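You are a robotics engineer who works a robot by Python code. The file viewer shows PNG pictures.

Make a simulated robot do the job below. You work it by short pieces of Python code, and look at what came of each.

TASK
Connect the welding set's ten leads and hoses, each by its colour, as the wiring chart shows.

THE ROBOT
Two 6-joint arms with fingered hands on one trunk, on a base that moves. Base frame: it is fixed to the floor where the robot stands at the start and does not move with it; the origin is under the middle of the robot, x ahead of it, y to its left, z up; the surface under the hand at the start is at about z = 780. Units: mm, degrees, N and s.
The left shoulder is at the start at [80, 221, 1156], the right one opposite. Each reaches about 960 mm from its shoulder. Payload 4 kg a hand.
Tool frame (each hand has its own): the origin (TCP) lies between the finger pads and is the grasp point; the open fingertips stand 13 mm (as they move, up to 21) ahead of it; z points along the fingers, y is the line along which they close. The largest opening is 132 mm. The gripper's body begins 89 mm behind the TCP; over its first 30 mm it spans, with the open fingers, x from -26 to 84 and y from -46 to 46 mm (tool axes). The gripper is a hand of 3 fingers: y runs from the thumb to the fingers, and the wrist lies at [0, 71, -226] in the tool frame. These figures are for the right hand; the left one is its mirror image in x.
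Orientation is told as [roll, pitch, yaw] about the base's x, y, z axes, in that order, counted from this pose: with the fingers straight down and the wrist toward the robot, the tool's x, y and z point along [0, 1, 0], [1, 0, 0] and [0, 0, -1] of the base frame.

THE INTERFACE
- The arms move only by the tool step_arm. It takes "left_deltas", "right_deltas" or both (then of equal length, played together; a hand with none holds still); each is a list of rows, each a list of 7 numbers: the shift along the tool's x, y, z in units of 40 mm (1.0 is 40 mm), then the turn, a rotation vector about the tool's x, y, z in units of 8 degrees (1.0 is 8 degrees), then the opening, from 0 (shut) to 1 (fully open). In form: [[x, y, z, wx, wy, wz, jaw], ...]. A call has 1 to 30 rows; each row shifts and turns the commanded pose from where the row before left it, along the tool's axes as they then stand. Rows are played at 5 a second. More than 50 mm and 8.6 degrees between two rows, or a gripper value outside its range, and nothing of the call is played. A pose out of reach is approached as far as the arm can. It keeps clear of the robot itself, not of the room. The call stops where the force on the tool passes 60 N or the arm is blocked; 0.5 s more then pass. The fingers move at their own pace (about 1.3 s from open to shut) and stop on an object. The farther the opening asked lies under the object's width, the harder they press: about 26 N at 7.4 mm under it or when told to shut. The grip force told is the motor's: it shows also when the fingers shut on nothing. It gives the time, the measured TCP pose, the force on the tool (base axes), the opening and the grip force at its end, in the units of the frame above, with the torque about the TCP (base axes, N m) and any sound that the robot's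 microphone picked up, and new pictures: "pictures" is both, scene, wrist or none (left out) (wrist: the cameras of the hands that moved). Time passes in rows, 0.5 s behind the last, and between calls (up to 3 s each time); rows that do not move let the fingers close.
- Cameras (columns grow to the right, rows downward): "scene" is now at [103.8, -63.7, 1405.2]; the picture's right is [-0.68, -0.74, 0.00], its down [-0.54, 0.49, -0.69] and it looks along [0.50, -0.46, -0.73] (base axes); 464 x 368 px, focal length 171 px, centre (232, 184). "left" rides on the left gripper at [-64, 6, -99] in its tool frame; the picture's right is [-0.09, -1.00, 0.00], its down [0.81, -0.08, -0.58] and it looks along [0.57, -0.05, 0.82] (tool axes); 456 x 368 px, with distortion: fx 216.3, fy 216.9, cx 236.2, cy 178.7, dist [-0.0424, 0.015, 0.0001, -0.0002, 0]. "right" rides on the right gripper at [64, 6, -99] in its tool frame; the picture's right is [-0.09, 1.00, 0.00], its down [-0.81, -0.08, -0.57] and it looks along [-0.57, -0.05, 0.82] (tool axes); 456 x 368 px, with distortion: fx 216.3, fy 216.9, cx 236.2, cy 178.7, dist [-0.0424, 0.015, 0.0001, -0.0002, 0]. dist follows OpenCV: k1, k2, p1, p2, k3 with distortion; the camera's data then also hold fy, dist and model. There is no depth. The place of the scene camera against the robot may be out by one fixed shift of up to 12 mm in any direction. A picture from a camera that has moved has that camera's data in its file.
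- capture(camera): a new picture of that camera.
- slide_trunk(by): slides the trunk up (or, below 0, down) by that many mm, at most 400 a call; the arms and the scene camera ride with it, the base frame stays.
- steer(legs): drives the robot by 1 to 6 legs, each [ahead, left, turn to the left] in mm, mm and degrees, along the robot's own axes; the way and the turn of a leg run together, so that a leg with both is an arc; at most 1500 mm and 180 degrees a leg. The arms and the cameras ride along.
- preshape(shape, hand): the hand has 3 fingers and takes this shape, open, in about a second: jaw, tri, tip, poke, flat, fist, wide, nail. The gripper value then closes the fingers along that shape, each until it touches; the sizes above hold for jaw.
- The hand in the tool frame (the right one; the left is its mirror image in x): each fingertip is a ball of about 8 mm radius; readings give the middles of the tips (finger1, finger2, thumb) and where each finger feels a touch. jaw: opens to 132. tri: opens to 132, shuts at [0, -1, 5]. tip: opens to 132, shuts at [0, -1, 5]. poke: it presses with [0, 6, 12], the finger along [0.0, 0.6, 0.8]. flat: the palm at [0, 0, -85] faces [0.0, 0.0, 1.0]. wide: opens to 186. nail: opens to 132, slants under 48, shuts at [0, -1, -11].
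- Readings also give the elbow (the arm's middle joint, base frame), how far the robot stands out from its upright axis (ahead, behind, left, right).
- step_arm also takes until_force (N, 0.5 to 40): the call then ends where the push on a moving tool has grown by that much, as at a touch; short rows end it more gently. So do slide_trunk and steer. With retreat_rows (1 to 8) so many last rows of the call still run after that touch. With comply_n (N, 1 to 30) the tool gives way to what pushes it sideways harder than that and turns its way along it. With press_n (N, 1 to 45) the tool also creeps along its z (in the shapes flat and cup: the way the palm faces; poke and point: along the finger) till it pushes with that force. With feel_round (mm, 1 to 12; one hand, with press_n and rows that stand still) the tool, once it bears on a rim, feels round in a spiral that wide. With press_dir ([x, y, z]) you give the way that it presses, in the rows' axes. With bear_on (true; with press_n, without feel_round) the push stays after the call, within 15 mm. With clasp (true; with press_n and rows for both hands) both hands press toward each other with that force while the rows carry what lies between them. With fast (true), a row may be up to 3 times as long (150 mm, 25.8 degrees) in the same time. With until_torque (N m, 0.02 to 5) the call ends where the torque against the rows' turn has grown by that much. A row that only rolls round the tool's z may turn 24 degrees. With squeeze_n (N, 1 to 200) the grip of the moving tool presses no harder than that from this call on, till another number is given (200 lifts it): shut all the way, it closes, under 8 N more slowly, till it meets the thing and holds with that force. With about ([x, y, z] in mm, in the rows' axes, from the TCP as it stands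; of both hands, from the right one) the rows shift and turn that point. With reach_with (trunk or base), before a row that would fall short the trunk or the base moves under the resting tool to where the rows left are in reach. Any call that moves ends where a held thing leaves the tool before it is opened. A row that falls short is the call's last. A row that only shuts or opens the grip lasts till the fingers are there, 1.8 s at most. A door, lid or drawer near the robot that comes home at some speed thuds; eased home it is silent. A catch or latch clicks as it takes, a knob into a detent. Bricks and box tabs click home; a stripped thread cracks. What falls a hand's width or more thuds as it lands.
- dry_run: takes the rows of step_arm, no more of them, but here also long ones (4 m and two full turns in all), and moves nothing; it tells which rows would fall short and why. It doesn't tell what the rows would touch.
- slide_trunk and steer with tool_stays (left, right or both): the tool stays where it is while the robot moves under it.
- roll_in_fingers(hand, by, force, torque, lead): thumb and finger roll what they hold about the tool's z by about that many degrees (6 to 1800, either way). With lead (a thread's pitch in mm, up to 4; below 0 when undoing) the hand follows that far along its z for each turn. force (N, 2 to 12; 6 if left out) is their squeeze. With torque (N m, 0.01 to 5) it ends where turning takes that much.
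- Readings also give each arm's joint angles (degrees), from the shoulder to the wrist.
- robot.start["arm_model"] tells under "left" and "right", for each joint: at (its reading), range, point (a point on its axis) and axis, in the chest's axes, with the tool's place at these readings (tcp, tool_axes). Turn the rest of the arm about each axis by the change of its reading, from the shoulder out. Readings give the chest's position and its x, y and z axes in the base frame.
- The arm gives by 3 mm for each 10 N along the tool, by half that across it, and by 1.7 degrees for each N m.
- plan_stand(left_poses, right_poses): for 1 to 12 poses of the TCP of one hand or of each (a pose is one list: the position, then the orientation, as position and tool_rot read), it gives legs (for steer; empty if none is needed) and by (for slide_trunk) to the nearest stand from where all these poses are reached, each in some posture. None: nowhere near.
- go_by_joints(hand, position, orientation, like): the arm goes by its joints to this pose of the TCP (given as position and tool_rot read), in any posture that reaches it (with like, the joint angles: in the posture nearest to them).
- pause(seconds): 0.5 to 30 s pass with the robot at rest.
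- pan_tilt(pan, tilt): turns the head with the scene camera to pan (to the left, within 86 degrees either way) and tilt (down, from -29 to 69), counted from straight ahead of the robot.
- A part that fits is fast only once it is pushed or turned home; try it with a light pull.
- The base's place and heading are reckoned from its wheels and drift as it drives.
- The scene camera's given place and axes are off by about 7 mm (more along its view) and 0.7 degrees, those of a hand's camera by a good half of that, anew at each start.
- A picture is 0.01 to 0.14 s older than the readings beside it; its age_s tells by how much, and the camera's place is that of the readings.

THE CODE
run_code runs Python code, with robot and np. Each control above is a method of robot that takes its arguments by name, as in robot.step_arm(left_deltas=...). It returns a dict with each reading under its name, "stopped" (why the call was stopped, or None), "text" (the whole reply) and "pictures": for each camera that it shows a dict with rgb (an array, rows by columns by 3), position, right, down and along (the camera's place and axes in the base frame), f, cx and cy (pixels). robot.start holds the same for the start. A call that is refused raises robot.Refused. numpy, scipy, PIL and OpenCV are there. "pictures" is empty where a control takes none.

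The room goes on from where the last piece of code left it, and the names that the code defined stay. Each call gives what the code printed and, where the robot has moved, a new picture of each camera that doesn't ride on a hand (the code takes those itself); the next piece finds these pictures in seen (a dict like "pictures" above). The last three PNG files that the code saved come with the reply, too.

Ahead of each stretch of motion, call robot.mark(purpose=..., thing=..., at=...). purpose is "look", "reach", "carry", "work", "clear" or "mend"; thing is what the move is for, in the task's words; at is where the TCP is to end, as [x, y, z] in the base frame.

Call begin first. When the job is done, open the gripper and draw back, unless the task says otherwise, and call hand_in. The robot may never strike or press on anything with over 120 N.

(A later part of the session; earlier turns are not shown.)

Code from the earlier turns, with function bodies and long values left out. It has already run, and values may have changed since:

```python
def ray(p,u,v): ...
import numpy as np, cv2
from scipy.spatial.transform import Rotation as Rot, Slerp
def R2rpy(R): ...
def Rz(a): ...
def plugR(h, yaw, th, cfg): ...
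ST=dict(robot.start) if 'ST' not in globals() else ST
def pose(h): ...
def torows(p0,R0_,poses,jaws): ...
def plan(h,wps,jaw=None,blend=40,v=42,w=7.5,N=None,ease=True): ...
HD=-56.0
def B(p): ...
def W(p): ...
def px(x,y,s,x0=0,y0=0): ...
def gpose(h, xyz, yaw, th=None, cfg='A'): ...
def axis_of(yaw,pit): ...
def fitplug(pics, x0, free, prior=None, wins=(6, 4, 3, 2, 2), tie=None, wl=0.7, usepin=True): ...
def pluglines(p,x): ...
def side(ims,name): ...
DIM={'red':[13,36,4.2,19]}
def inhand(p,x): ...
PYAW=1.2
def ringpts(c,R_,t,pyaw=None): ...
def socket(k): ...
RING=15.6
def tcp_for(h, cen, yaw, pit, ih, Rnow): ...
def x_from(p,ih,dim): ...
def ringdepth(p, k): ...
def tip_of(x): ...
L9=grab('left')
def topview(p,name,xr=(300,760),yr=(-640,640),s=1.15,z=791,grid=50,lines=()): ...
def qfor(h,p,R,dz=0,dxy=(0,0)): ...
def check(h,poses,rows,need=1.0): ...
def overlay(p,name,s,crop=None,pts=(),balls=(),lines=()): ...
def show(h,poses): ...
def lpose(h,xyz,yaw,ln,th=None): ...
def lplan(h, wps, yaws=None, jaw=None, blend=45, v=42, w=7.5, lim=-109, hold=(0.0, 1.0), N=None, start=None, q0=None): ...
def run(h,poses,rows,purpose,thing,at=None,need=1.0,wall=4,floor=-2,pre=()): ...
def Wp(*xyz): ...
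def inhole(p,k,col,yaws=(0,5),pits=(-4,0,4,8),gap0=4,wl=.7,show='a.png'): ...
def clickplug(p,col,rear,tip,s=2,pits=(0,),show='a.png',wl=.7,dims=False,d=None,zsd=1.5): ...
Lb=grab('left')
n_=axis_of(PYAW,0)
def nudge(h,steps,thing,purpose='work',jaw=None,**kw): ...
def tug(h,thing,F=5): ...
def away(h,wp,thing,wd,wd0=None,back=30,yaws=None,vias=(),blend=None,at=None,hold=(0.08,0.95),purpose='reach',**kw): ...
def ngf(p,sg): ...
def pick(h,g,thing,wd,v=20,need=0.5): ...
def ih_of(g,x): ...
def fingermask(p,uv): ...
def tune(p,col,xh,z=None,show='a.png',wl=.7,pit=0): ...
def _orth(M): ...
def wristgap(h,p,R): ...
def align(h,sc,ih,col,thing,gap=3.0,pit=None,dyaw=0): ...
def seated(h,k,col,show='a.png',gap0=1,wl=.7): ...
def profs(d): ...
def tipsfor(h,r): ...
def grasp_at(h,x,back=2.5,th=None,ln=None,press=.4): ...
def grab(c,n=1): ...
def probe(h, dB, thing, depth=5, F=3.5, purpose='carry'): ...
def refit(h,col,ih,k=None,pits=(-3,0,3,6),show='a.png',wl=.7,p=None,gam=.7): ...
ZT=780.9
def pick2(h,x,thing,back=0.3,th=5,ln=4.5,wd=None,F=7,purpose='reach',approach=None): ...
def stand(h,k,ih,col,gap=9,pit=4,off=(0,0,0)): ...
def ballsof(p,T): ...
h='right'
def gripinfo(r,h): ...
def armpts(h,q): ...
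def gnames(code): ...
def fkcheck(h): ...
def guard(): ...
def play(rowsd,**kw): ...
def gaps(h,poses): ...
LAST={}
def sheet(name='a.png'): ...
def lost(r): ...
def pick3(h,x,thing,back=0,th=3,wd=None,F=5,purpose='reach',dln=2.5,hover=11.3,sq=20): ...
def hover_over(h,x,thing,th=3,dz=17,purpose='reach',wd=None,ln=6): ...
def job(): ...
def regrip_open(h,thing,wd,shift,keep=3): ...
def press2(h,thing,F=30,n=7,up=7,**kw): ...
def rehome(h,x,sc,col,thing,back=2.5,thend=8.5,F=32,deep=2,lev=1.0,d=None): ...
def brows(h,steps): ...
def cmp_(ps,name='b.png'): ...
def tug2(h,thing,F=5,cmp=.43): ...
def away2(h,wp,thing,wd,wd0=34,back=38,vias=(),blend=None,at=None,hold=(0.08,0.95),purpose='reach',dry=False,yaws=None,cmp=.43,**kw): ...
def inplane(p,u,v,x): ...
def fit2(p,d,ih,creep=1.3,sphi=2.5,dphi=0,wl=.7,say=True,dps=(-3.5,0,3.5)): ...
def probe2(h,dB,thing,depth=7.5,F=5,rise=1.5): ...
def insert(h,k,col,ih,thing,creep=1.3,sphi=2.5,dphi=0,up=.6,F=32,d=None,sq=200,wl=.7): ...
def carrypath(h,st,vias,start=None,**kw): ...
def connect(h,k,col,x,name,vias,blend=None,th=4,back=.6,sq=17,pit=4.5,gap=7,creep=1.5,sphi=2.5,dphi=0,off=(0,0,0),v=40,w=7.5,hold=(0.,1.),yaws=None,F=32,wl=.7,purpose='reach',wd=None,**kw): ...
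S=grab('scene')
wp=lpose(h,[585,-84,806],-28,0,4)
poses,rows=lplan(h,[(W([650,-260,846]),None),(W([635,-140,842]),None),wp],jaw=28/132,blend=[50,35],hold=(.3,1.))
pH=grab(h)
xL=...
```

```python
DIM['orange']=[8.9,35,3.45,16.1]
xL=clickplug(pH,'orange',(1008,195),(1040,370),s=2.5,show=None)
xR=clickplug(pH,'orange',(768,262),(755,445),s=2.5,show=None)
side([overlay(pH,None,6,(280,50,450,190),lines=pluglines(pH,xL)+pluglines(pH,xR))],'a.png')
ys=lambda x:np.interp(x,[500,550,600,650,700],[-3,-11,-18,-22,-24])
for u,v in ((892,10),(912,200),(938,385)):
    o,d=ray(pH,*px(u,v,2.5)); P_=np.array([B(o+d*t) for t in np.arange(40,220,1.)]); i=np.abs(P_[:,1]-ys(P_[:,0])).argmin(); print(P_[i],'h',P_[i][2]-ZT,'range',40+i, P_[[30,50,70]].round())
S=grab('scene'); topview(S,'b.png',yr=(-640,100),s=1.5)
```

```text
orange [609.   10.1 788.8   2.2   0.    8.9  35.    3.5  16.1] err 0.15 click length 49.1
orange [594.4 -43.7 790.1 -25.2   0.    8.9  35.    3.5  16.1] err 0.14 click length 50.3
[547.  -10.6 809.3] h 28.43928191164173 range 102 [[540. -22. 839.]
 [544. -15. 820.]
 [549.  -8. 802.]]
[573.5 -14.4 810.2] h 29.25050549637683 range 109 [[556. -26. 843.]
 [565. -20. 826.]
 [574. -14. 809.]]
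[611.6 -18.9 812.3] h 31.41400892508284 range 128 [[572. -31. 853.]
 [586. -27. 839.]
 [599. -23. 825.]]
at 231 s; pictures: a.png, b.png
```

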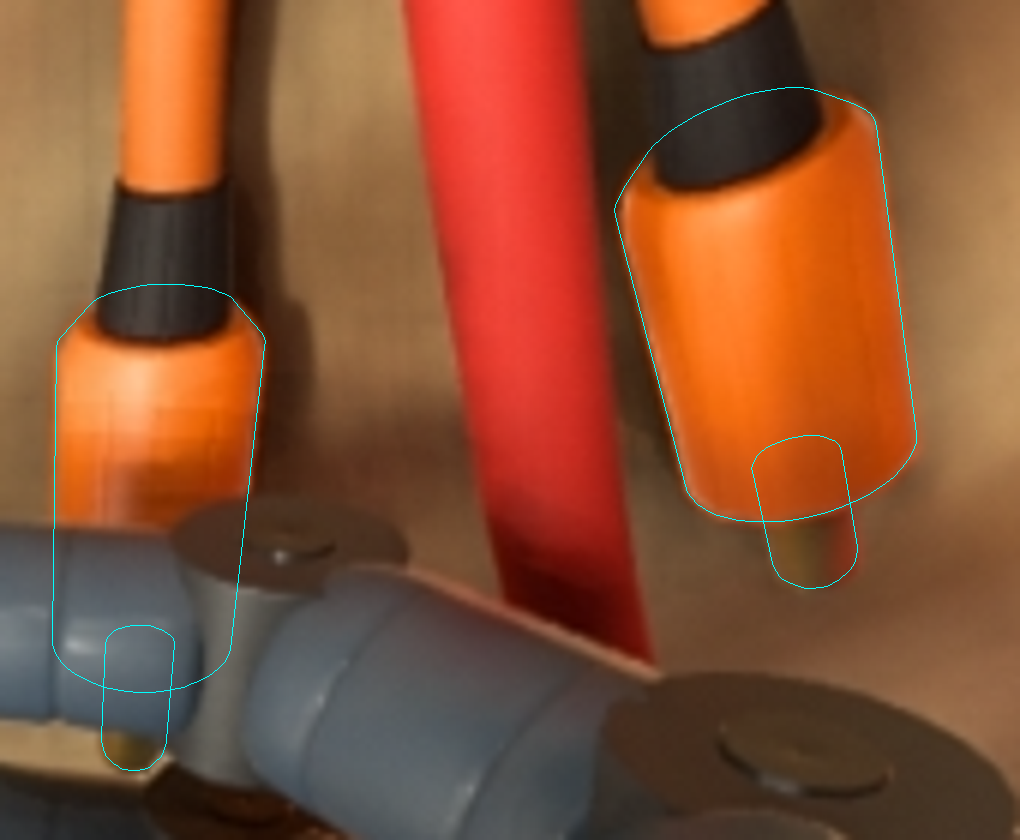

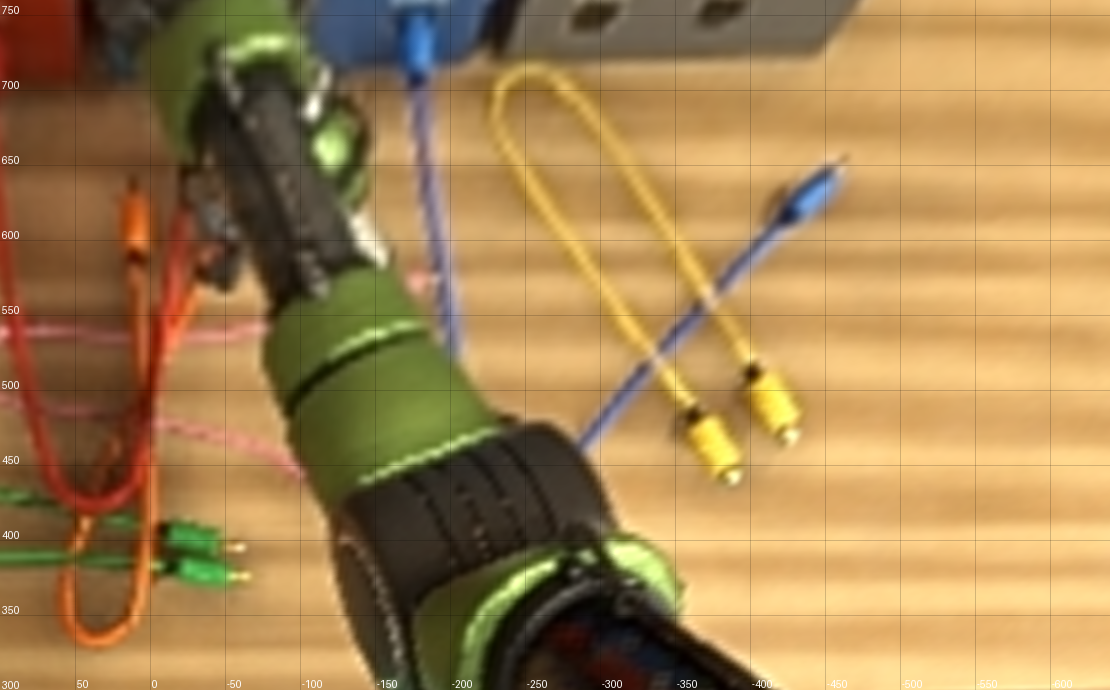

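```python
def pick4(h,x,thing,back=-2,th=4,wd=None,F=5,purpose='reach',dln=2.5,hover=11.3,sq=200,via=None,wl=.7,strict=True):
    T=tipsfor(h,x[5]); U=np.array([0,0,1.]); wd=wd or 2*x[5]+10
    hz=T@plugR(h,x[3]+HD,th+x[4],'A')[2]; g=grasp_at(h,x,back=back,th=th,ln=np.degrees((hz[2]-hz[0])/(2*x[5]+16))+dln)
    g[0][2]+=ZT+hover-(g[0]+T@g[1].T)[:,2].min(); p0,R_=pose(h); wps=[g]
    if via: wps=via(g)+wps
    elif p0[2]-g[0][2]>24: wps=[(g[0]+18*U,g[1])]+wps
    elif np.linalg.norm((p0-g[0])[:2])>2: wps=[(g[0]+.45*(p0[2]-g[0][2])*U,g[1])]+wps
    poses,rows=plan(h,wps,jaw=wd/132,v=15,w=6,blend=6); check(h,poses,rows,.5); assert gaps(h,poses)>5
    robot.mark(purpose=purpose,thing=thing,at=g[0].round().tolist())
    r=play({h:rows}); assert not r['stopped']; dn=(g[1].T@-U).tolist()
    r=play({h:[[0,0,0,0,0,0,wd/132]]*2+[[0,0,0,0,0,0,0]]*2},press_n=F,press_dir=dn,squeeze_n=sq); gripinfo(r,h); print('  bench',B(r[h+'_position']),'aim',B(g[0]))
    p=grab(h); x0=x_from(p,ih_of(g,x),x[5:]); x0[2]=x[2]; x0[4]=x[4]
    xo,e=fitplug([p],x0,range(4),wins=(5,3,2,2),prior={2:.25},wl=wl); ih=inhand(p,xo); print('  gripped',xo[:5],'err %.2f'%e,ih[0],ih[1]*100)
    LAST.clear(); LAST.update(pics=[(p,pluglines(p,xo))],ih=ih,g=g,t0=r['time'],w0=r[h+'_gripper_width'],xo=xo)
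    if strict: assert abs(r[h+'_gripper_width']-(2*x[5]-2.8))<2.5 and e<.8,'grip doubtful'
    return r,ih
Rlvl=lpose(h,[0,0,0],xR[3],0,4)[1]
xR[2]=789.7
r,ih=pick4(h,xR,'orange plug',wd=25,F=8,via=lambda g:[(W([587,-72,801.5]),Rlvl),(np.r_[g[0][:2],801.],Rlvl)],strict=False)
side([overlay(LAST['pics'][0][0],None,2.5,lines=LAST['pics'][0][1])],'a.png')
```

```text
right margin 5.0 end q [ -23.   33.   46.  -24. -102.  -40.]
t 232.8 stopped: None {}
  right [476.0, -442.7, 783.4] [-4.5, -7.4, 8.0] F [-6.5, -4.8, 5.1] M [0.09, -0.49, -0.23] w 25.9 g 0.0 q [ -22.8   32.    48.4  -24.2 -102.8  -39.8]
  >> right joints allow a turn about the tool's z of: [220.0, -130.0]
  >> stops so far: 1
t 234.6 stopped: None {}
  right [476.2, -442.6, 784.6] [-4.5, -7.6, 8.2] F [-5.2, -3.7, 8.1] M [0.03, -0.49, -0.19] w 9.9 g 20.9 q [ -22.7   31.9   48.6  -24.1 -102.7  -40. ]
  >> left_mean force: [-0.16, -0.08, 0.29]
  >> right_mean force: [-4.79, -3.67, 7.55]
  >> right_touch: [[10.8, 6.9, -6.5], [-10.5, 7.8, -4.0], [0.1, -8.4, -9.4]]
  >> right joints allow a turn about the tool's z of: [220.0, -130.0]
  >> stops so far: 1
  t 234.6 width 9.9 tips [[12.5, 13.6, -9.8], [-12.7, 13.5, -10.5], [0.1, -12.5, -13.7]] touch [[10.8, 6.9, -6.5], [-10.5, 7.8, -4.0], [0.1, -8.4, -9.4]] F [ 0.2 -6.4  8.1] M [ 42. -25. -19.]
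  bench [598.5 -44.  784.6] aim [596.8 -43.3 781.6]
  gripped [594.1 -44.7 790.2 -26.9   0. ] err 0.17 [ 4.  -1.9 -6.4] [-99.7  -1.8   7.4]
at 235 s; pictures: scene, a.png
```

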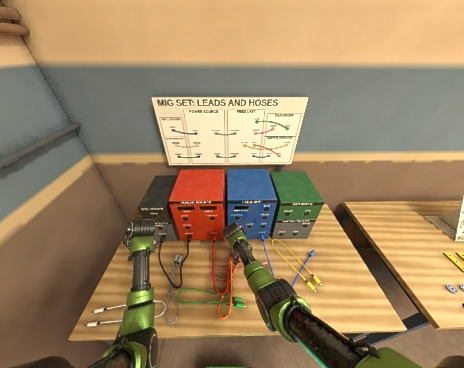

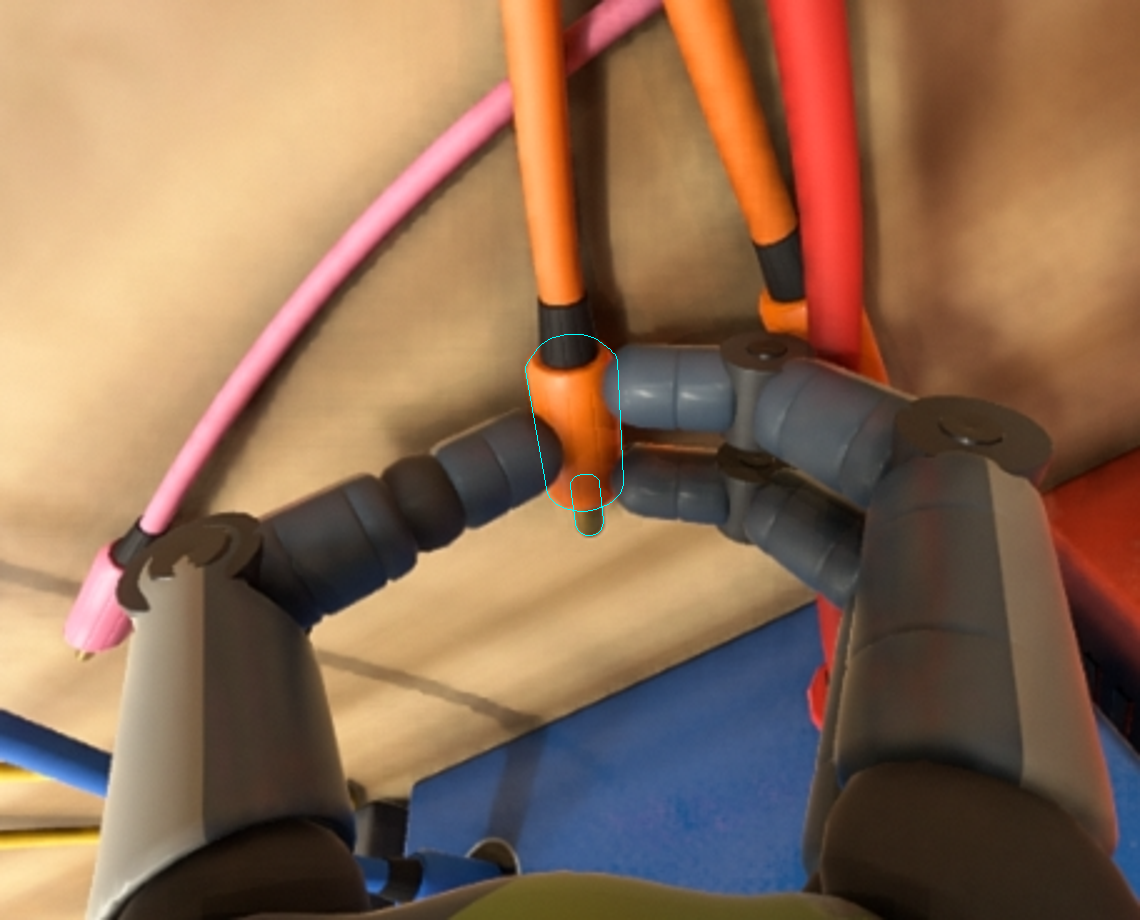

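```python
p0,R_=pose(h); Fm=np.array(ST['right_mean force']); pc=p0-.35*Fm
x1=LAST['xo'].copy(); x1[:2]+=35*np.array([-.45,-.89])+np.array([3,-1.]); x1[3]=-35
g1=grasp_at(h,x1,back=-2,th=4,ln=5.5); g1[0][2]=ZT+2.5
ps=[(p0+(g1[0]-p0)*np.array([t,t,t**2]),Slerp([0,1],Rot.from_matrix([R_,g1[1]]))(t).as_matrix()) for t in (.12,.42,.75,1)]
rows=torows(pc,R_,ps,[22/132]*4); check(h,ps,rows,.5)
robot.mark(purpose='mend',thing='orange plug, slide clear of the red lead',at=g1[0].round().tolist()); r=play({h:rows}); gripinfo(r,h)
pI=grab(h); xR,e=fitplug([pI],x1,[0,1,3],wins=(10,8,6,4,3,2)); print(xR,e,inhand(pI,xR))
side([overlay(pI,None,2.5,lines=pluglines(pI,xR))],'a.png')
```

```text
right margin 7.3 end q [ -20.   30.   51.  -23. -108.  -35.]
t 236.1 stopped: None {}
  right [438.2, -447.2, 781.4] [-4.0, -4.4, -0.4] F [0.4, 0.4, 1.1] M [0.0, -0.03, 0.02] w 23.0 g 0.1 q [ -20.4   29.3   52.4  -23.5 -108.7  -35.6]
  >> right_touch: [[11.7, 15.5, -8.5], -, -]
  >> right joints allow a turn about the tool's z of: [210.0, -130.0]
  >> stops so far: 1
  t 236.1 width 23.0 tips [[11.7, 21.8, -9.7], [-11.7, 18.5, -10.3], [0.3, -19.9, -12.6]] touch [[11.7, 15.5, -8.5], None, None] F [-0.1  0.6  1.1] M [ 2. -2.  2.]
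[576.6 -71.7 790.2 -41.4   0.    8.9  35.    3.5  16.1] 0.2315827021633857 (array([ 7.4,  2.7, -8.5]), array([-1. , -0.1,  0.1]))
at 237 s; pictures: scene, a.png
```

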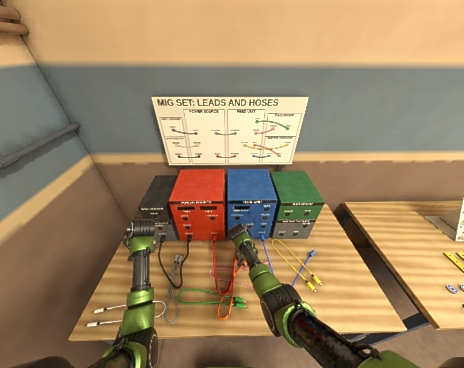

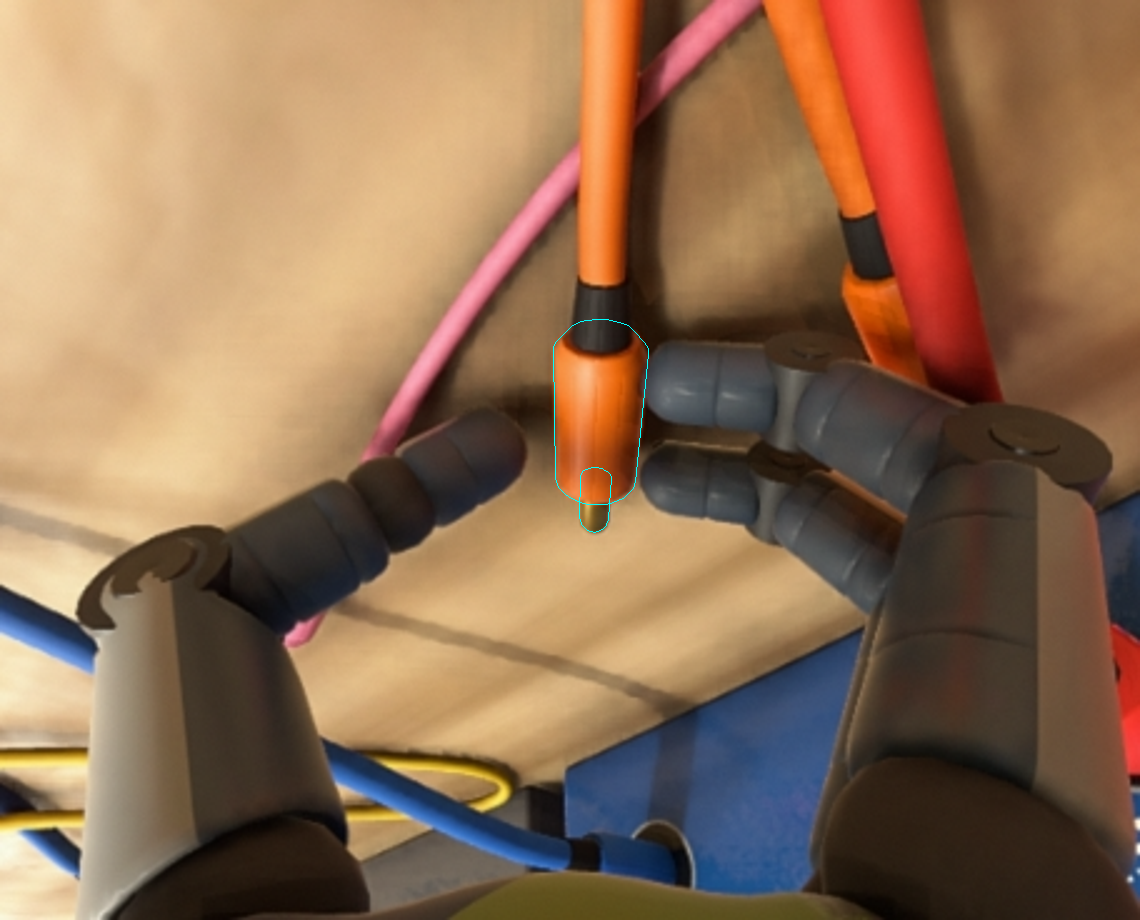

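```python
def lightF(h): 
    F=Rz(-HD)@np.array(ST[h+'_ft_force']); return F*(np.linalg.norm(F)>2.5)
def home(h,sc,col,thing,F=32,dz=-13.3,along=2.3,gap=6,purpose='work'):
    # grip anew at the detent, on the plug's axis and far enough back, and press home
    d=DIM[col]; nb=Rz(-HD)@axis_of(PYAW,0); p0,R_=pose(h); wd=2*d[0]+7; Fb=lightF(h)
    tgt=sc-nb*(gap+d[1]/2+along-1.7)+[0,0,dz]+Rz(-HD)@R_[:,1]*[1,1,0]*.6; sh=tgt-B(p0); un=.43*Fb*.7
    rows=brows(h,[(*un,0)]*(np.linalg.norm(un)>2.5)+[(*(un*(np.linalg.norm(un)<=2.5)+.13*Fb),wd),(*(sh*.5),wd),(*(sh*.5),wd),(0,0,0,0),(0,0,.3,0),(.5,0,1,0)])
    robot.mark(purpose=purpose,thing=thing+', grip further back to press',at=W(tgt).round().tolist()); r=play({h:rows},squeeze_n=200); gripinfo(r,h); print('  shift',sh,'now',B(pose(h)[0])-sc); LAST['pics'].append((grab(h),[]))
    if r[h+'_gripper_width']<2*d[0]-5: return 'poor grip'
    r=press2(h,thing,F=F); LAST['pics'].append((grab(h),[]))
    return 'snap' if 'snap' in str(r.get('heard')) else 'pressed'
def probe2(h,dB,thing,depth=12,F=6,rise=2):
    nb=Rz(-HD)@axis_of(PYAW,0); dB=np.array(dB,float); L=dB@nb; lat=dB-L*nb; run_=max(L-3,.5); k=max(1,int(np.ceil(np.linalg.norm(run_*nb+lat)/5.5)))
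    steps=[(nb*run_+lat)/k]*k if k==1 else [nb*run_/k+lat/(k-1)]*(k-1)+[nb*run_/k]
    rest=L+depth-run_; steps+=[nb*rest*.19,nb*rest*.25,nb*rest*.28+[0,0,rise*.5],nb*rest*.28+[0,0,rise*.5]]
    return nudge(h,steps,thing,purpose='carry',until_force=F)
def insert(h,k,col,ih,thing,creep=1.3,sphi=2.5,dphi=0,up=.6,F=32,wl=.7,dz=-13.3):
    d=DIM[col]; n=axis_of(PYAW,0); nb=Rz(-HD)@n; full=d[3]-6
    p=grab(h); x,ih1,e=fit2(p,d,ih,creep,sphi,dphi,wl); sc,f=ringdepth(p,k); dB=sc-tip_of(x)+[0,0,up]; LAST.update(x=x,ih1=ih1,sc=sc)
    LAST['pics'].append((p,pluglines(p,x)+[ringpts(sc,RING,np.linspace(0,6.3,40))])); print('  socket',sc,'ring err %.2f n %d'%(f['err'],f['n']),'to go',dB)
    if e>.9 or np.abs(dB[1:]).max()>16 or not -1<dB[0]<25: print('  DOUBT'); return 'doubt'
    p0=pose(h)[0]; L=dB@nb; r=probe2(h,dB,thing,depth=full+2); gripinfo(r,h)
    if lost(r): return 'lost'
    dep=(pose(h)[0]-p0)@n-L; print('  pin in by %.1f'%dep); LAST['pics'].append((grab(h),[]))
    if dep<full-2:
        robot.mark(purpose='work',thing=thing,at=(p0+n*(L+full)).round().tolist()); pd=(pose(h)[1].T@axis_of(PYAW,5)).tolist()
        if dep<3: r=play({h:[[0,0,0,0,0,0,0]]*2},press_n=10,press_dir=pd,feel_round=3.5)
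        else: r=play({h:brows(h,[(0,0,1.5,0),(0,0,.5,0),(0,0,0,0)])},press_n=11,press_dir=pd)
        gripinfo(r,h)
        if lost(r): return 'lost'
        dep=(pose(h)[0]-p0)@n-L; print('  pin in by %.1f'%dep); LAST['pics'].append((grab(h),[]))
        if dep<6: return 'missed'
    return home(h,sc,col,thing,F=F,dz=dz)
def connect(h,k,col,x,name,vias,blend=None,th=4,back=-2,sq=200,pit=4.5,gap=7,creep=1.7,sphi=2.5,dphi=0,off=(0,0,0),v=40,w=6.5,hold=(0.,1.),yaws=None,F=32,wl=.7,purpose='reach',wd=None,ih=None,dyaw=0,dry=False,dz=-13.3,**kw):
    g=None
    if dry: g=grasp_at(h,x,back=back,th=th,ln=5); ih=ih_of(g,x)
    elif ih is None: r,ih=pick4(h,x,col+' plug',back=back,th=th,sq=sq,purpose=purpose,wd=wd,wl=wl,**kw)
    d=DIM[col]; pt=pit-dphi; a=axis_of(PYAW+dyaw,pt)
    st=tcp_for(h,W(socket(k)+off+np.array([0,0,creep-.55*dphi]))-axis_of(PYAW,0)*gap-a*(d[1]/2+d[3]),PYAW+dyaw,pt,ih,plugR(h,PYAW+HD,9,'A'))
    poses,rows=carrypath(h,st,vias,start=g,blend=blend or [25]*len(vias),v=v,w=w,hold=hold,yaws=yaws)
    if dry:
        show(h,poses); q=None; print('  rows',len(rows),'wrist gap',gaps(h,poses),'at home',wristgap(h,st[0]+(gap+d[3]-2)*n_,st[1]),'margins',[int(qfor(h,*p_)[0]) for p_ in [g]+poses],int(qfor(h,st[0]+(gap+d[3]+12)*n_,st[1])[0])); return
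    robot.mark(purpose='carry',thing=col+' plug to '+name,at=st[0].round().tolist()); r=play({h:rows}); gripinfo(r,h)
    if r['stopped']: return 'stopped'
    res=insert(h,k,col,ih,col+' plug into '+name,creep=creep,sphi=sphi,dphi=dphi,F=F,wl=wl,dz=dz)
    if res=='snap':
        r,Fp=tug2(h,col+' plug in '+name,F=7); LAST['pics'].append((grab(h),[]))
    return res
def sheet(name='a.png',n=6):
    ims=[]
    for p_,L_ in LAST.get('pics',[])[-n:]:
        q=dict(p_); q['rgb']=(255*(p_['rgb']/255.)**.7).astype(np.uint8); ims.append(overlay(q,None,3.5,(190,115,285,265),lines=L_))
    side(ims,name)
xR[2]=789.7; xg=xR.copy(); xg[3]=-40
VI=[[596,-125,836],[612,-250,840],[630,-372,822]]
connect(h,'cHOT','orange',xg,'water cooler HOT',VI,blend=[30,50,35],hold=(.3,1.),dyaw=-2,dry=True)
```

```text
max lean 16 [[ 580  585  593  600  604  608  611  615  620  625  646  676  690]
 [ -77  -92 -118 -153 -189 -216 -242 -272 -304 -339 -367 -366 -364]
 [ 783  800  825  837  838  839  838  836  832  827  821  817  816]
 [  -4   -4   -4   -4   -4   -5   -5   -6   -7   -7   -8   -8   -9]
 [  -8  -15  -21  -21  -17  -12   -8   -4   -3   -2   -1    0    0]
 [  50   50   50   50   53   57   61   67   73   79   85   89   90]
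 [  65   76   72   67   64   59   51   48   51   56   46   22   11]
 [  12    4    4    4    4   12   12   12   12   12   12   12   12]
 [ -14    0   23   34   37   40   42   41   38   32   26   22   20]]
  rows 13 wrist gap 34.6628062959367 at home (np.float64(13.826098795548162), np.float64(1039.3625614202929)) margins [6, 6, 6, 6, 6, 6, 7, 9, 13, 19, 26, 34, 40, 36] 11
at 237 s; pictures: none, as the robot has not moved
```

```python
print(connect(h,'cHOT','orange',xg,'water cooler HOT',VI,blend=[30,50,35],hold=(.3,1.),dyaw=-2,wd=22,via=lambda g:[])); sheet()
```

```text
right margin 6.1 end q [ -20.   29.   52.  -20. -109.  -30.]
t 238.1 stopped: None {}
  right [441.2, -441.8, 782.7] [-4.2, -6.2, -6.0] F [-1.0, 0.3, 0.1] M [-0.01, -0.03, 0.03] w 21.5 g 0.2 q [ -20.2   28.5   53.7  -20.  -109.8  -30. ]
  >> right joints allow a turn about the tool's z of: [210.0, -140.0]
  >> stops so far: 1
t 240.3 stopped: None {}
  right [442.2, -442.2, 778.9] [-4.1, -6.3, -6.0] F [-0.8, -0.3, 5.7] M [-0.02, -0.02, -0.04] w 13.8 g 26.1 q [ -20.2   28.9   52.5  -19.8 -109.   -29.8]
  >> left_mean force: [-0.19, 0.03, -0.17]
  >> right_mean force: [-0.35, -0.57, 3.2]
  >> right_touch: [[12.2, 9.5, -9.8], [-11.3, 10.2, -9.8], [-0.4, -7.7, -12.8]]
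  >> right joints allow a turn about the tool's z of: [210.0, -140.0]
  >> stops so far: 1
  t 240.3 width 13.8 tips [[11.8, 14.5, -10.9], [-11.7, 14.1, -11.8], [-0.3, -12.5, -14.5]] touch [[12.2, 9.5, -9.8], [-11.3, 10.2, -9.8], [-0.4, -7.7, -12.8]] F [-0.2 -0.8  5.7] M [ 1. -3. -4.]
  bench [579.2 -72.  778.9] aim [579.  -71.9 781.6]
  gripped [576.4 -72.4 789.8 -41.3   0. ] err 0.29 [  1.6  -0.4 -11.3] [-99.7  -2.2   6.7]
  max lean 16 t 243.4 stopped: None {}
  right [260.7, -693.9, 813.7] [-8.1, -0.4, 35.3] F [0.2, 0.8, -1.1] M [0.01, 0.02, -0.07] w 12.7 g 25.7 q [  7.9  33.6  49.5 -39.9 -72.5 -87.2]
  >> right_touch: [[11.8, 10.0, -10.0], [-11.1, 9.4, -9.8], [-0.3, -7.8, -12.5]]
  >> right joints allow a turn about the tool's z of: [40.0, -70.0]
  >> stops so far: 1
  t 243.4 width 12.7 tips [[11.8, 14.5, -10.9], [-11.7, 14.1, -11.8], [-0.5, -13.3, -14.8]] touch [[11.8, 10.0, -10.0], [-11.1, 9.4, -9.8], [-0.3, -7.8, -12.5]] F [-0.6  0.6 -1.1] M [-1.  2. -7.]
  scan [[-3.5, 0.29, 1.83, -11.32, 825.1], [0.0, 0.34, 0.47, -9.2, 825.24], [3.5, 0.27, -0.12, -8.18, 826.35]] -> dpitch -0.8 cost 1.0
  held [ 685.5 -365.   822.8   -2.3    3.7] tip [ 719.  -366.4  825. ] in hand [ 0.5 -0.9 -9.4]
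  socket [ 725.5 -363.6  829.2] ring err 0.10 n 87 to go [6.5 2.7 4.9]
t 245.2 stopped: stopped in row 6 (right hand): the force on the tool changed by as much as was asked; the commanded pose now lies on the row's line, as far along as the tool got {}
  right [268.4, -700.8, 818.2] [-8.4, -0.4, 35.2] F [-1.1, 0.1, -0.4] M [0.01, -0.01, -0.09] w 12.5 g 26.0 q [  7.5  35.2  47.3 -40.1 -72.3 -86.4]
  >> right_touch: [[11.9, 10.2, -10.0], [-11.0, 7.4, -9.4], [0.3, -7.1, -11.6]]
  >> right joints allow a turn about the tool's z of: [30.0, -70.0]
  >> stops so far: 1
  >> stopped in row 6 (right hand): the force on the tool changed by as much as was asked; the commanded pose now lies on the row's line, as far along as the tool got
  went [9.1 3.3 4.6] F [-0.7 -0.9 -0.4] M [ 1.4  0.3 -9. ]
  t 245.2 width 12.5 tips [[11.8, 14.5, -10.9], [-11.8, 13.2, -11.7], [-0.5, -13.3, -14.8]] touch [[11.9, 10.2, -10.0], [-11.0, 7.4, -9.4], [0.3, -7.1, -11.6]] F [-0.7 -0.9 -0.4] M [ 1.  0. -9.]
  pin in by 2.6
t 262.8 stopped: None {}
  right [270.4, -704.6, 819.0] [-9.6, -0.6, 35.0] F [-4.1, 3.8, 2.0] M [-0.03, -0.04, -0.07] w 13.0 g 25.9 q [  7.5  35.8  46.3 -40.2 -71.3 -84.9]
  >> left_mean force: [0.01, 0.02, 0.0]
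  >> right_mean force: [-3.44, 4.87, -0.39]
  >> right_touch: [[11.4, 10.4, -10.0], [-10.7, 8.4, -9.6], [0.4, -8.2, -11.8]]
  >> right joints allow a turn about the tool's z of: [30.0, -70.0]
  >> the right tool went since the first touch: [1.9, -1.7, 0.5]
  >> stops so far: 1
  t 262.8 width 13.0 tips [[11.8, 14.5, -10.9], [-11.8, 13.2, -11.7], [-0.7, -13.0, -13.9]] touch [[11.4, 10.4, -10.0], [-10.7, 8.4, -9.6], [0.4, -8.2, -11.8]] F [-5.4 -1.3  2. ] M [ 2. -5. -7.]
  pin in by 6.8
Traceback (most recent call last):
  File "code143", line 1, in <module>
    print(connect(h,'cHOT','orange',xg,'water cooler HOT',VI,blend=[30,50,35],hold=(.3,1.),dyaw=-2,wd=22,via=lambda g:[])); sheet()
          ~~~~~~~^^^^^^^^^^^^^^^^^^^^^^^^^^^^^^^^^^^^^^^^^^^^^^^^^^^^^^^^^^^^^^^^^^^^^^^^^^^^^^^^^^^^^^^^^^^^^^^^^^^^^^^^
  File "code142", line 45, in connect
    res=insert(h,k,col,ih,col+' plug into '+name,creep=creep,sphi=sphi,dphi=dphi,F=F,wl=wl,dz=dz)
  File "code142", line 33, in insert
    return home(h,sc,col,thing,F=F,dz=dz)
  File "code142", line 7, in home
    rows=brows(h,[(*un,0)]*(np.linalg.norm(un)>2.5)+[(*(un*(np.linalg.norm(un)<=2.5)+.13*Fb),wd),(*(sh*.5),wd),(*(sh*.5),wd),(0,0,0,0),(0,0,.3,0),(.5,0,1,0)])
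                 ~~~~~~~~~^^~~~~~~~~~~~~~~~~~~~~~~~
TypeError: can't multiply sequence by non-int of type 'numpy.bool'
at 263 s; pictures: scene
```

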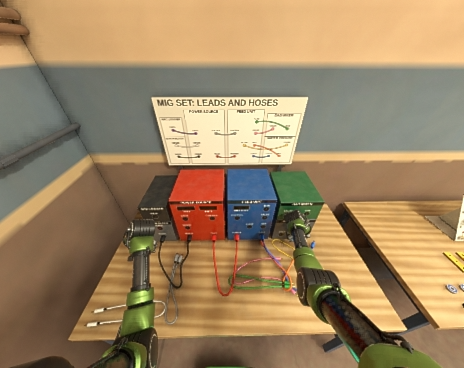

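```python
pJ=grab(h); LAST['pics'].append((pJ,[])); sheet(); S=grab('scene'); topview(S,'b.png',yr=(-640,300),s=1.5)
x,sc=inhole(pJ,'cHOT','orange',yaws=(-4,0),pits=(0,4,8),gap0=9,show='c.png'); print(B(pose(h)[0]),sc,x)
```

```text
err 0.17 gap 8.4 yaw -5.3 pitch 9.6 middle off [ 1.6 -4.5] [ 0.8 -1.7 -6.8]
  err 0.17 gap 8.3 yaw -5.2 pitch 9.8 middle off [ 1.6 -4.6] [ 0.7 -1.7 -6.7]
  err 0.18 gap 8.4 yaw -5.3 pitch 9.6 middle off [ 1.6 -4.5] [ 0.8 -1.7 -6.8]
  err 0.18 gap 8.2 yaw -5.1 pitch 10.1 middle off [ 1.5 -4.7] [ 0.7 -1.7 -6.6]
  err 0.24 gap 5.7 yaw -5.4 pitch -1.2 middle off [ 1.4 -4.6] [-1.9 -1.9 -6.3]
[ 702.5 -361.6  819.1] [ 726.5 -364.9  830.1] [ 700.7 -363.4  825.6   -3.1    9.6    8.9   35.     3.5   16.1]
at 263 s; pictures: a.png, b.png, c.png
```

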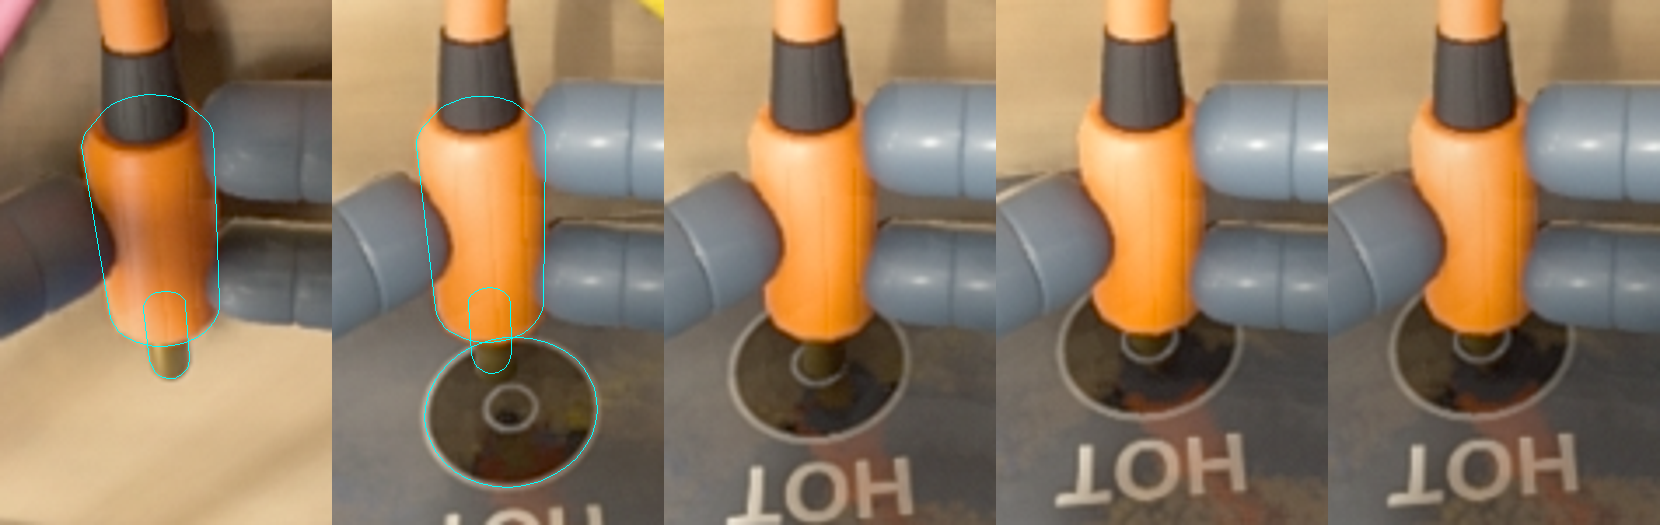

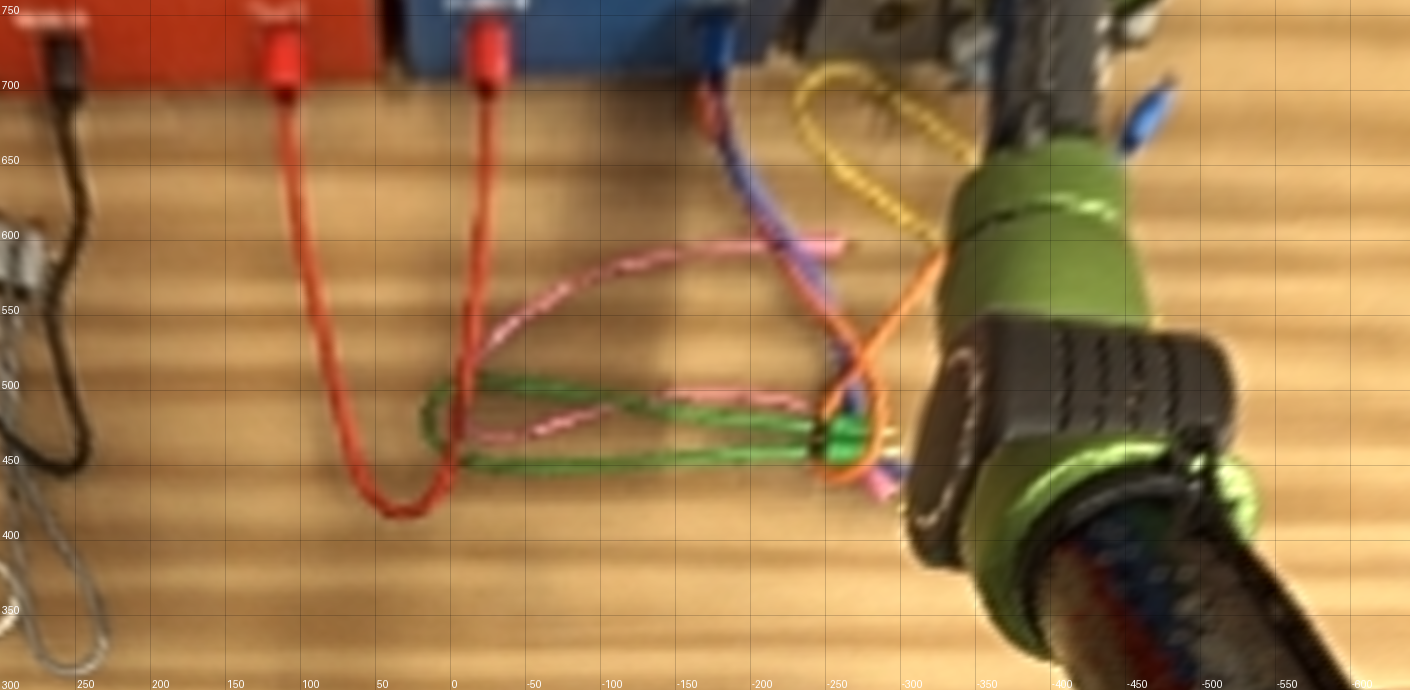

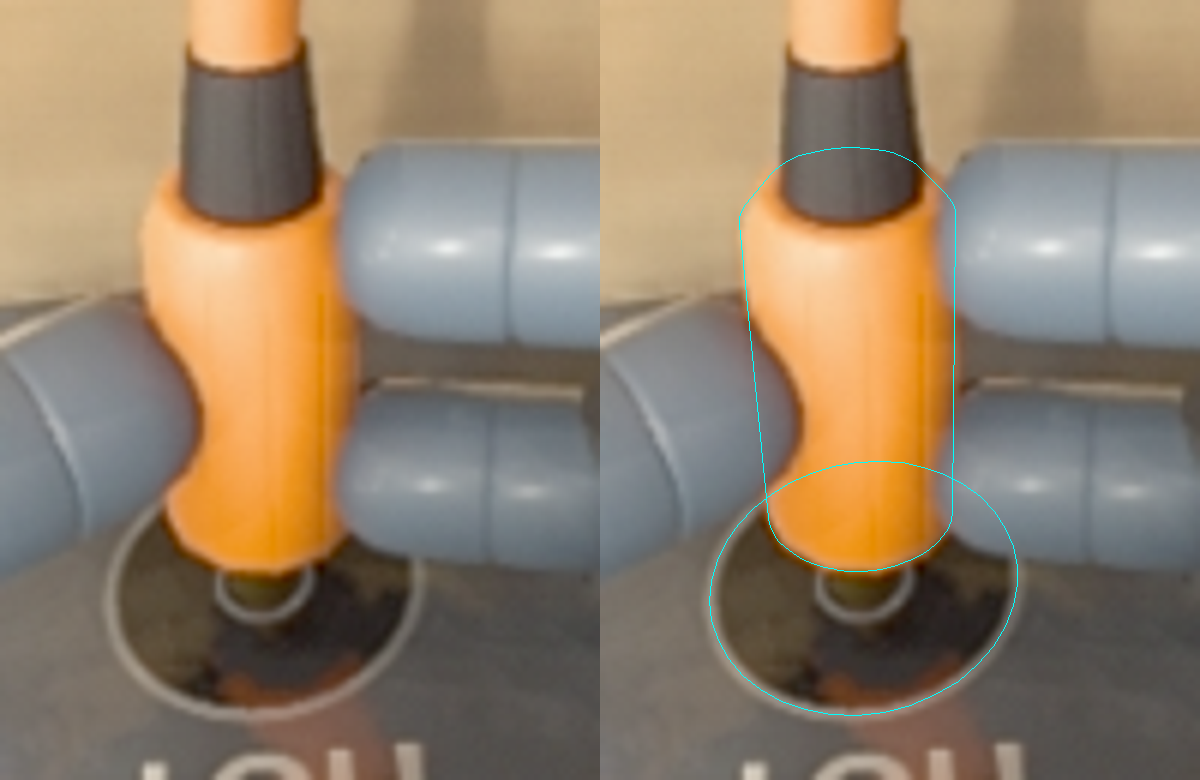

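```python
def home(h,sc,col,thing,F=32,dz=-13.3,along=2.3,gap=6,purpose='work'):
    d=DIM[col]; nb=Rz(-HD)@axis_of(PYAW,0); p0,R_=pose(h); wd=2*d[0]+7; Fb=lightF(h)
    tgt=sc-nb*(gap+d[1]/2+along-1.7)+[0,0,dz]+Rz(-HD)@R_[:,1]*[1,1,0]*.6; sh=tgt-B(p0); un=.43*Fb*.7; big=bool(np.linalg.norm(un)>2.5)
    rows=brows(h,([(*un,0)] if big else [])+[(*((0 if big else 1)*un+.13*Fb),wd),(*(sh*.5),wd),(*(sh*.5),wd),(0,0,0,0),(0,0,.3,0),(.5,0,1,0)])
    robot.mark(purpose=purpose,thing=thing+', grip further back to press',at=W(tgt).round().tolist()); r=play({h:rows},squeeze_n=200); gripinfo(r,h); print('  shift',sh,'now',B(pose(h)[0])-sc); LAST['pics'].append((grab(h),[]))
    if r[h+'_gripper_width']<2*d[0]-5: return 'poor grip'
    r=press2(h,thing,F=F); LAST['pics'].append((grab(h),[]))
    return 'snap' if 'snap' in str(r.get('heard')) else 'pressed'
p0=pose(h)[0]; robot.mark(purpose='work',thing='orange plug into water cooler HOT',at=(p0+3*n_).round().tolist())
r=play({h:brows(h,[(0,-1,2,0),(0,-.5,1,0),(0,0,0,0)])},press_n=13,press_dir=(pose(h)[1].T@axis_of(PYAW,5)).tolist()); gripinfo(r,h); print(Rz(-HD)@(pose(h)[0]-p0))
pK=grab(h); x,sc=inhole(pK,'cHOT','orange',yaws=(-4,),pits=(0,4,8),gap0=6,show='c.png'); print(B(pose(h)[0]),sc,x)
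```

```text
t 263.7 stopped: None {}
  right [271.2, -705.1, 819.6] [-9.2, -0.5, 34.9] F [-7.3, 9.4, -0.3] M [-0.07, -0.04, -0.07] w 12.9 g 26.6 q [  7.5  36.3  45.5 -40.2 -71.3 -85. ]
  >> right_touch: [[12.6, 9.7, -10.0], [-11.0, 7.6, -10.2], [0.2, -8.9, -12.1]]
  >> right joints allow a turn about the tool's z of: [30.0, -70.0]
  >> stops so far: 1
  t 263.7 width 12.9 tips [[11.8, 14.5, -10.9], [-11.8, 13.2, -11.7], [-0.7, -13.0, -13.9]] touch [[12.6, 9.7, -10.0], [-11.0, 7.6, -10.2], [0.2, -8.9, -12.1]] F [-11.9  -0.8  -0.3] M [-1. -8. -7.]
[-1.   0.8  0.5]
  err 0.20 gap 8.6 yaw -5.1 pitch 7.7 middle off [ 1.6 -3.6] [ 1.2 -1.6 -7.1]
  err 0.21 gap 8.4 yaw -5.0 pitch 8.2 middle off [ 1.6 -3.8] [ 1.1 -1.6 -6.8]
  err 0.22 gap 8.7 yaw -5.2 pitch 7.8 middle off [ 1.6 -3.6] [ 1.3 -1.6 -7.1]
[ 702.  -361.3  819.7] [ 725.7 -364.6  830.1] [ 699.6 -363.   826.5   -3.     7.7    8.9   35.     3.5   16.1]
at 264 s; pictures: scene, c.png
```

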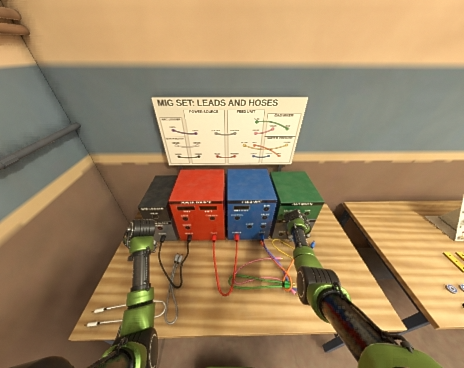

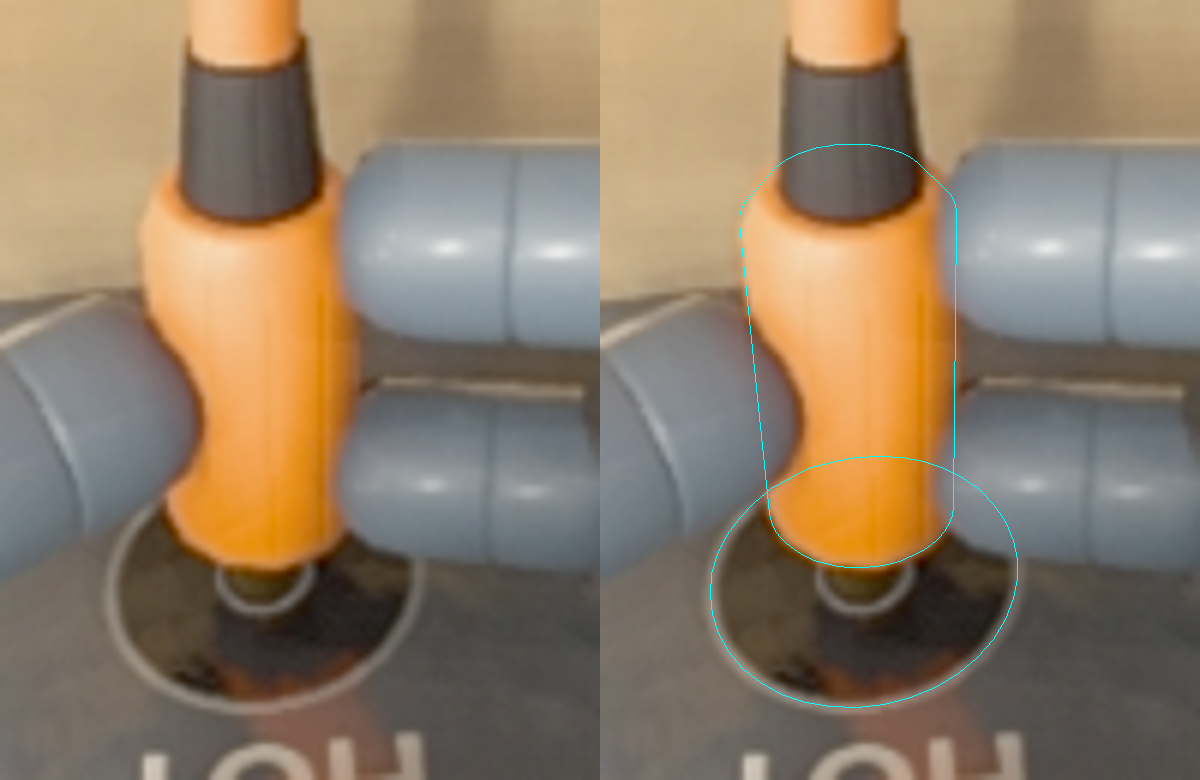

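```python
p0,R_=pose(h); Fb=lightF(h); pc=p0-.43*(Rz(HD)@Fb)*.55      # keep some push on
ih=inhand(pK,x); g2=tcp_for(h,W(sc+[0,0,-.3])-axis_of(PYAW,5)*0-axis_of(PYAW-.5,0)*(8.4+17.5),PYAW-.5,x[4]-2,ih,R_); print(B(g2[0])-B(p0),R2rpy(g2[1]),wristgap(h,g2[0]+8*n_,g2[1]))
ps=[(p0+(g2[0]-p0)*t,Slerp([0,1],Rot.from_matrix([R_,g2[1]]))(t).as_matrix()) for t in (.4,.8,1,1,1,1,1)]
rows=torows(p0,R_,ps,[0]*len(ps)); robot.mark(purpose='work',thing='orange plug into water cooler HOT',at=(g2[0]+7*n_).round().tolist())
r=play({h:rows[:3]}); gripinfo(r,h); r=press2(h,'orange plug into water cooler HOT',F=28,n=6)
pK=grab(h); x,sc=inhole(pK,'cHOT','orange',yaws=(0,),pits=(0,4,8),gap0=4,show='c.png'); print(B(pose(h)[0]),sc,x)
```

```text
[-0.2 -2.2  3.2] [-7.3 -0.1 39.6] (np.float64(17.751648559016175), np.float64(1046.9162245162079))
t 264.8 stopped: None {}
  right [270.5, -708.9, 820.7] [-7.3, -0.3, 39.3] F [-3.2, 3.6, -3.0] M [0.0, 0.03, -0.13] w 12.7 g 26.5 q [  7.7  37.1  44.8 -39.8 -69.9 -90.1]
  >> right_touch: [[12.0, 8.8, -11.1], [-10.3, 7.1, -8.9], [-0.3, -8.1, -11.7]]
  >> right joints allow a turn about the tool's z of: [30.0, -60.0]
  >> stops so far: 1
  t 264.8 width 12.7 tips [[11.8, 14.5, -10.9], [-11.8, 13.2, -11.7], [-0.7, -13.0, -13.9]] touch [[12.0, 8.8, -11.1], [-10.3, 7.1, -8.9], [-0.3, -8.1, -11.7]] F [-4.8 -0.6 -3. ] M [ -2.   2. -13.]
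t 266.5 stopped: None {'heard': 'snap'}
  right [275.0, -715.3, 822.1] [-6.7, -0.2, 39.5] F [-16.0, 20.8, -0.8] M [-0.21, -0.19, 0.08] w 12.9 g 26.0 q [  7.5  41.4  36.8 -40.7 -67.5 -87.9]
  >> left_mean force: [-0.07, -0.06, -0.34]
  >> right_mean force: [-9.18, 13.06, -1.88]
  >> right_touch: [[12.6, 10.0, -11.1], [-11.9, 8.2, -8.3], [-0.6, -6.7, -12.0]]
  >> right joints allow a turn about the tool's z of: [10.0, -60.0]
  >> heard: snap
  >> stops so far: 1
  went [7.8 0.2 1.4] heard snap
  t 266.5 width 12.9 tips [[11.8, 14.5, -10.9], [-11.8, 13.2, -11.7], [-0.1, -13.5, -15.2]] touch [[12.6, 10.0, -11.1], [-11.9, 8.2, -8.3], [-0.6, -6.7, -12.0]] F [-26.2  -1.6  -0.8] M [  4. -28.   8.]
  err 0.15 gap -1.2 yaw -0.4 pitch 2.6 middle off [-0.4 -0.7] [ 3.3 -1.4 -7.3]
  err 0.19 gap -1.2 yaw -0.5 pitch 3.0 middle off [-0.4 -0.7] [ 3.3 -1.4 -7.2]
  err 0.30 gap -0.8 yaw 7.4 pitch 29.3 middle off [-1.5 -9.5] [ 4.8 -2.4  1.4]
[ 712.8 -363.4  822.6] [ 725.1 -364.8  830.1] [ 708.8 -365.2  829.5    1.7    2.6    8.9   35.     3.5   16.1]
at 267 s; pictures: scene, c.png
```

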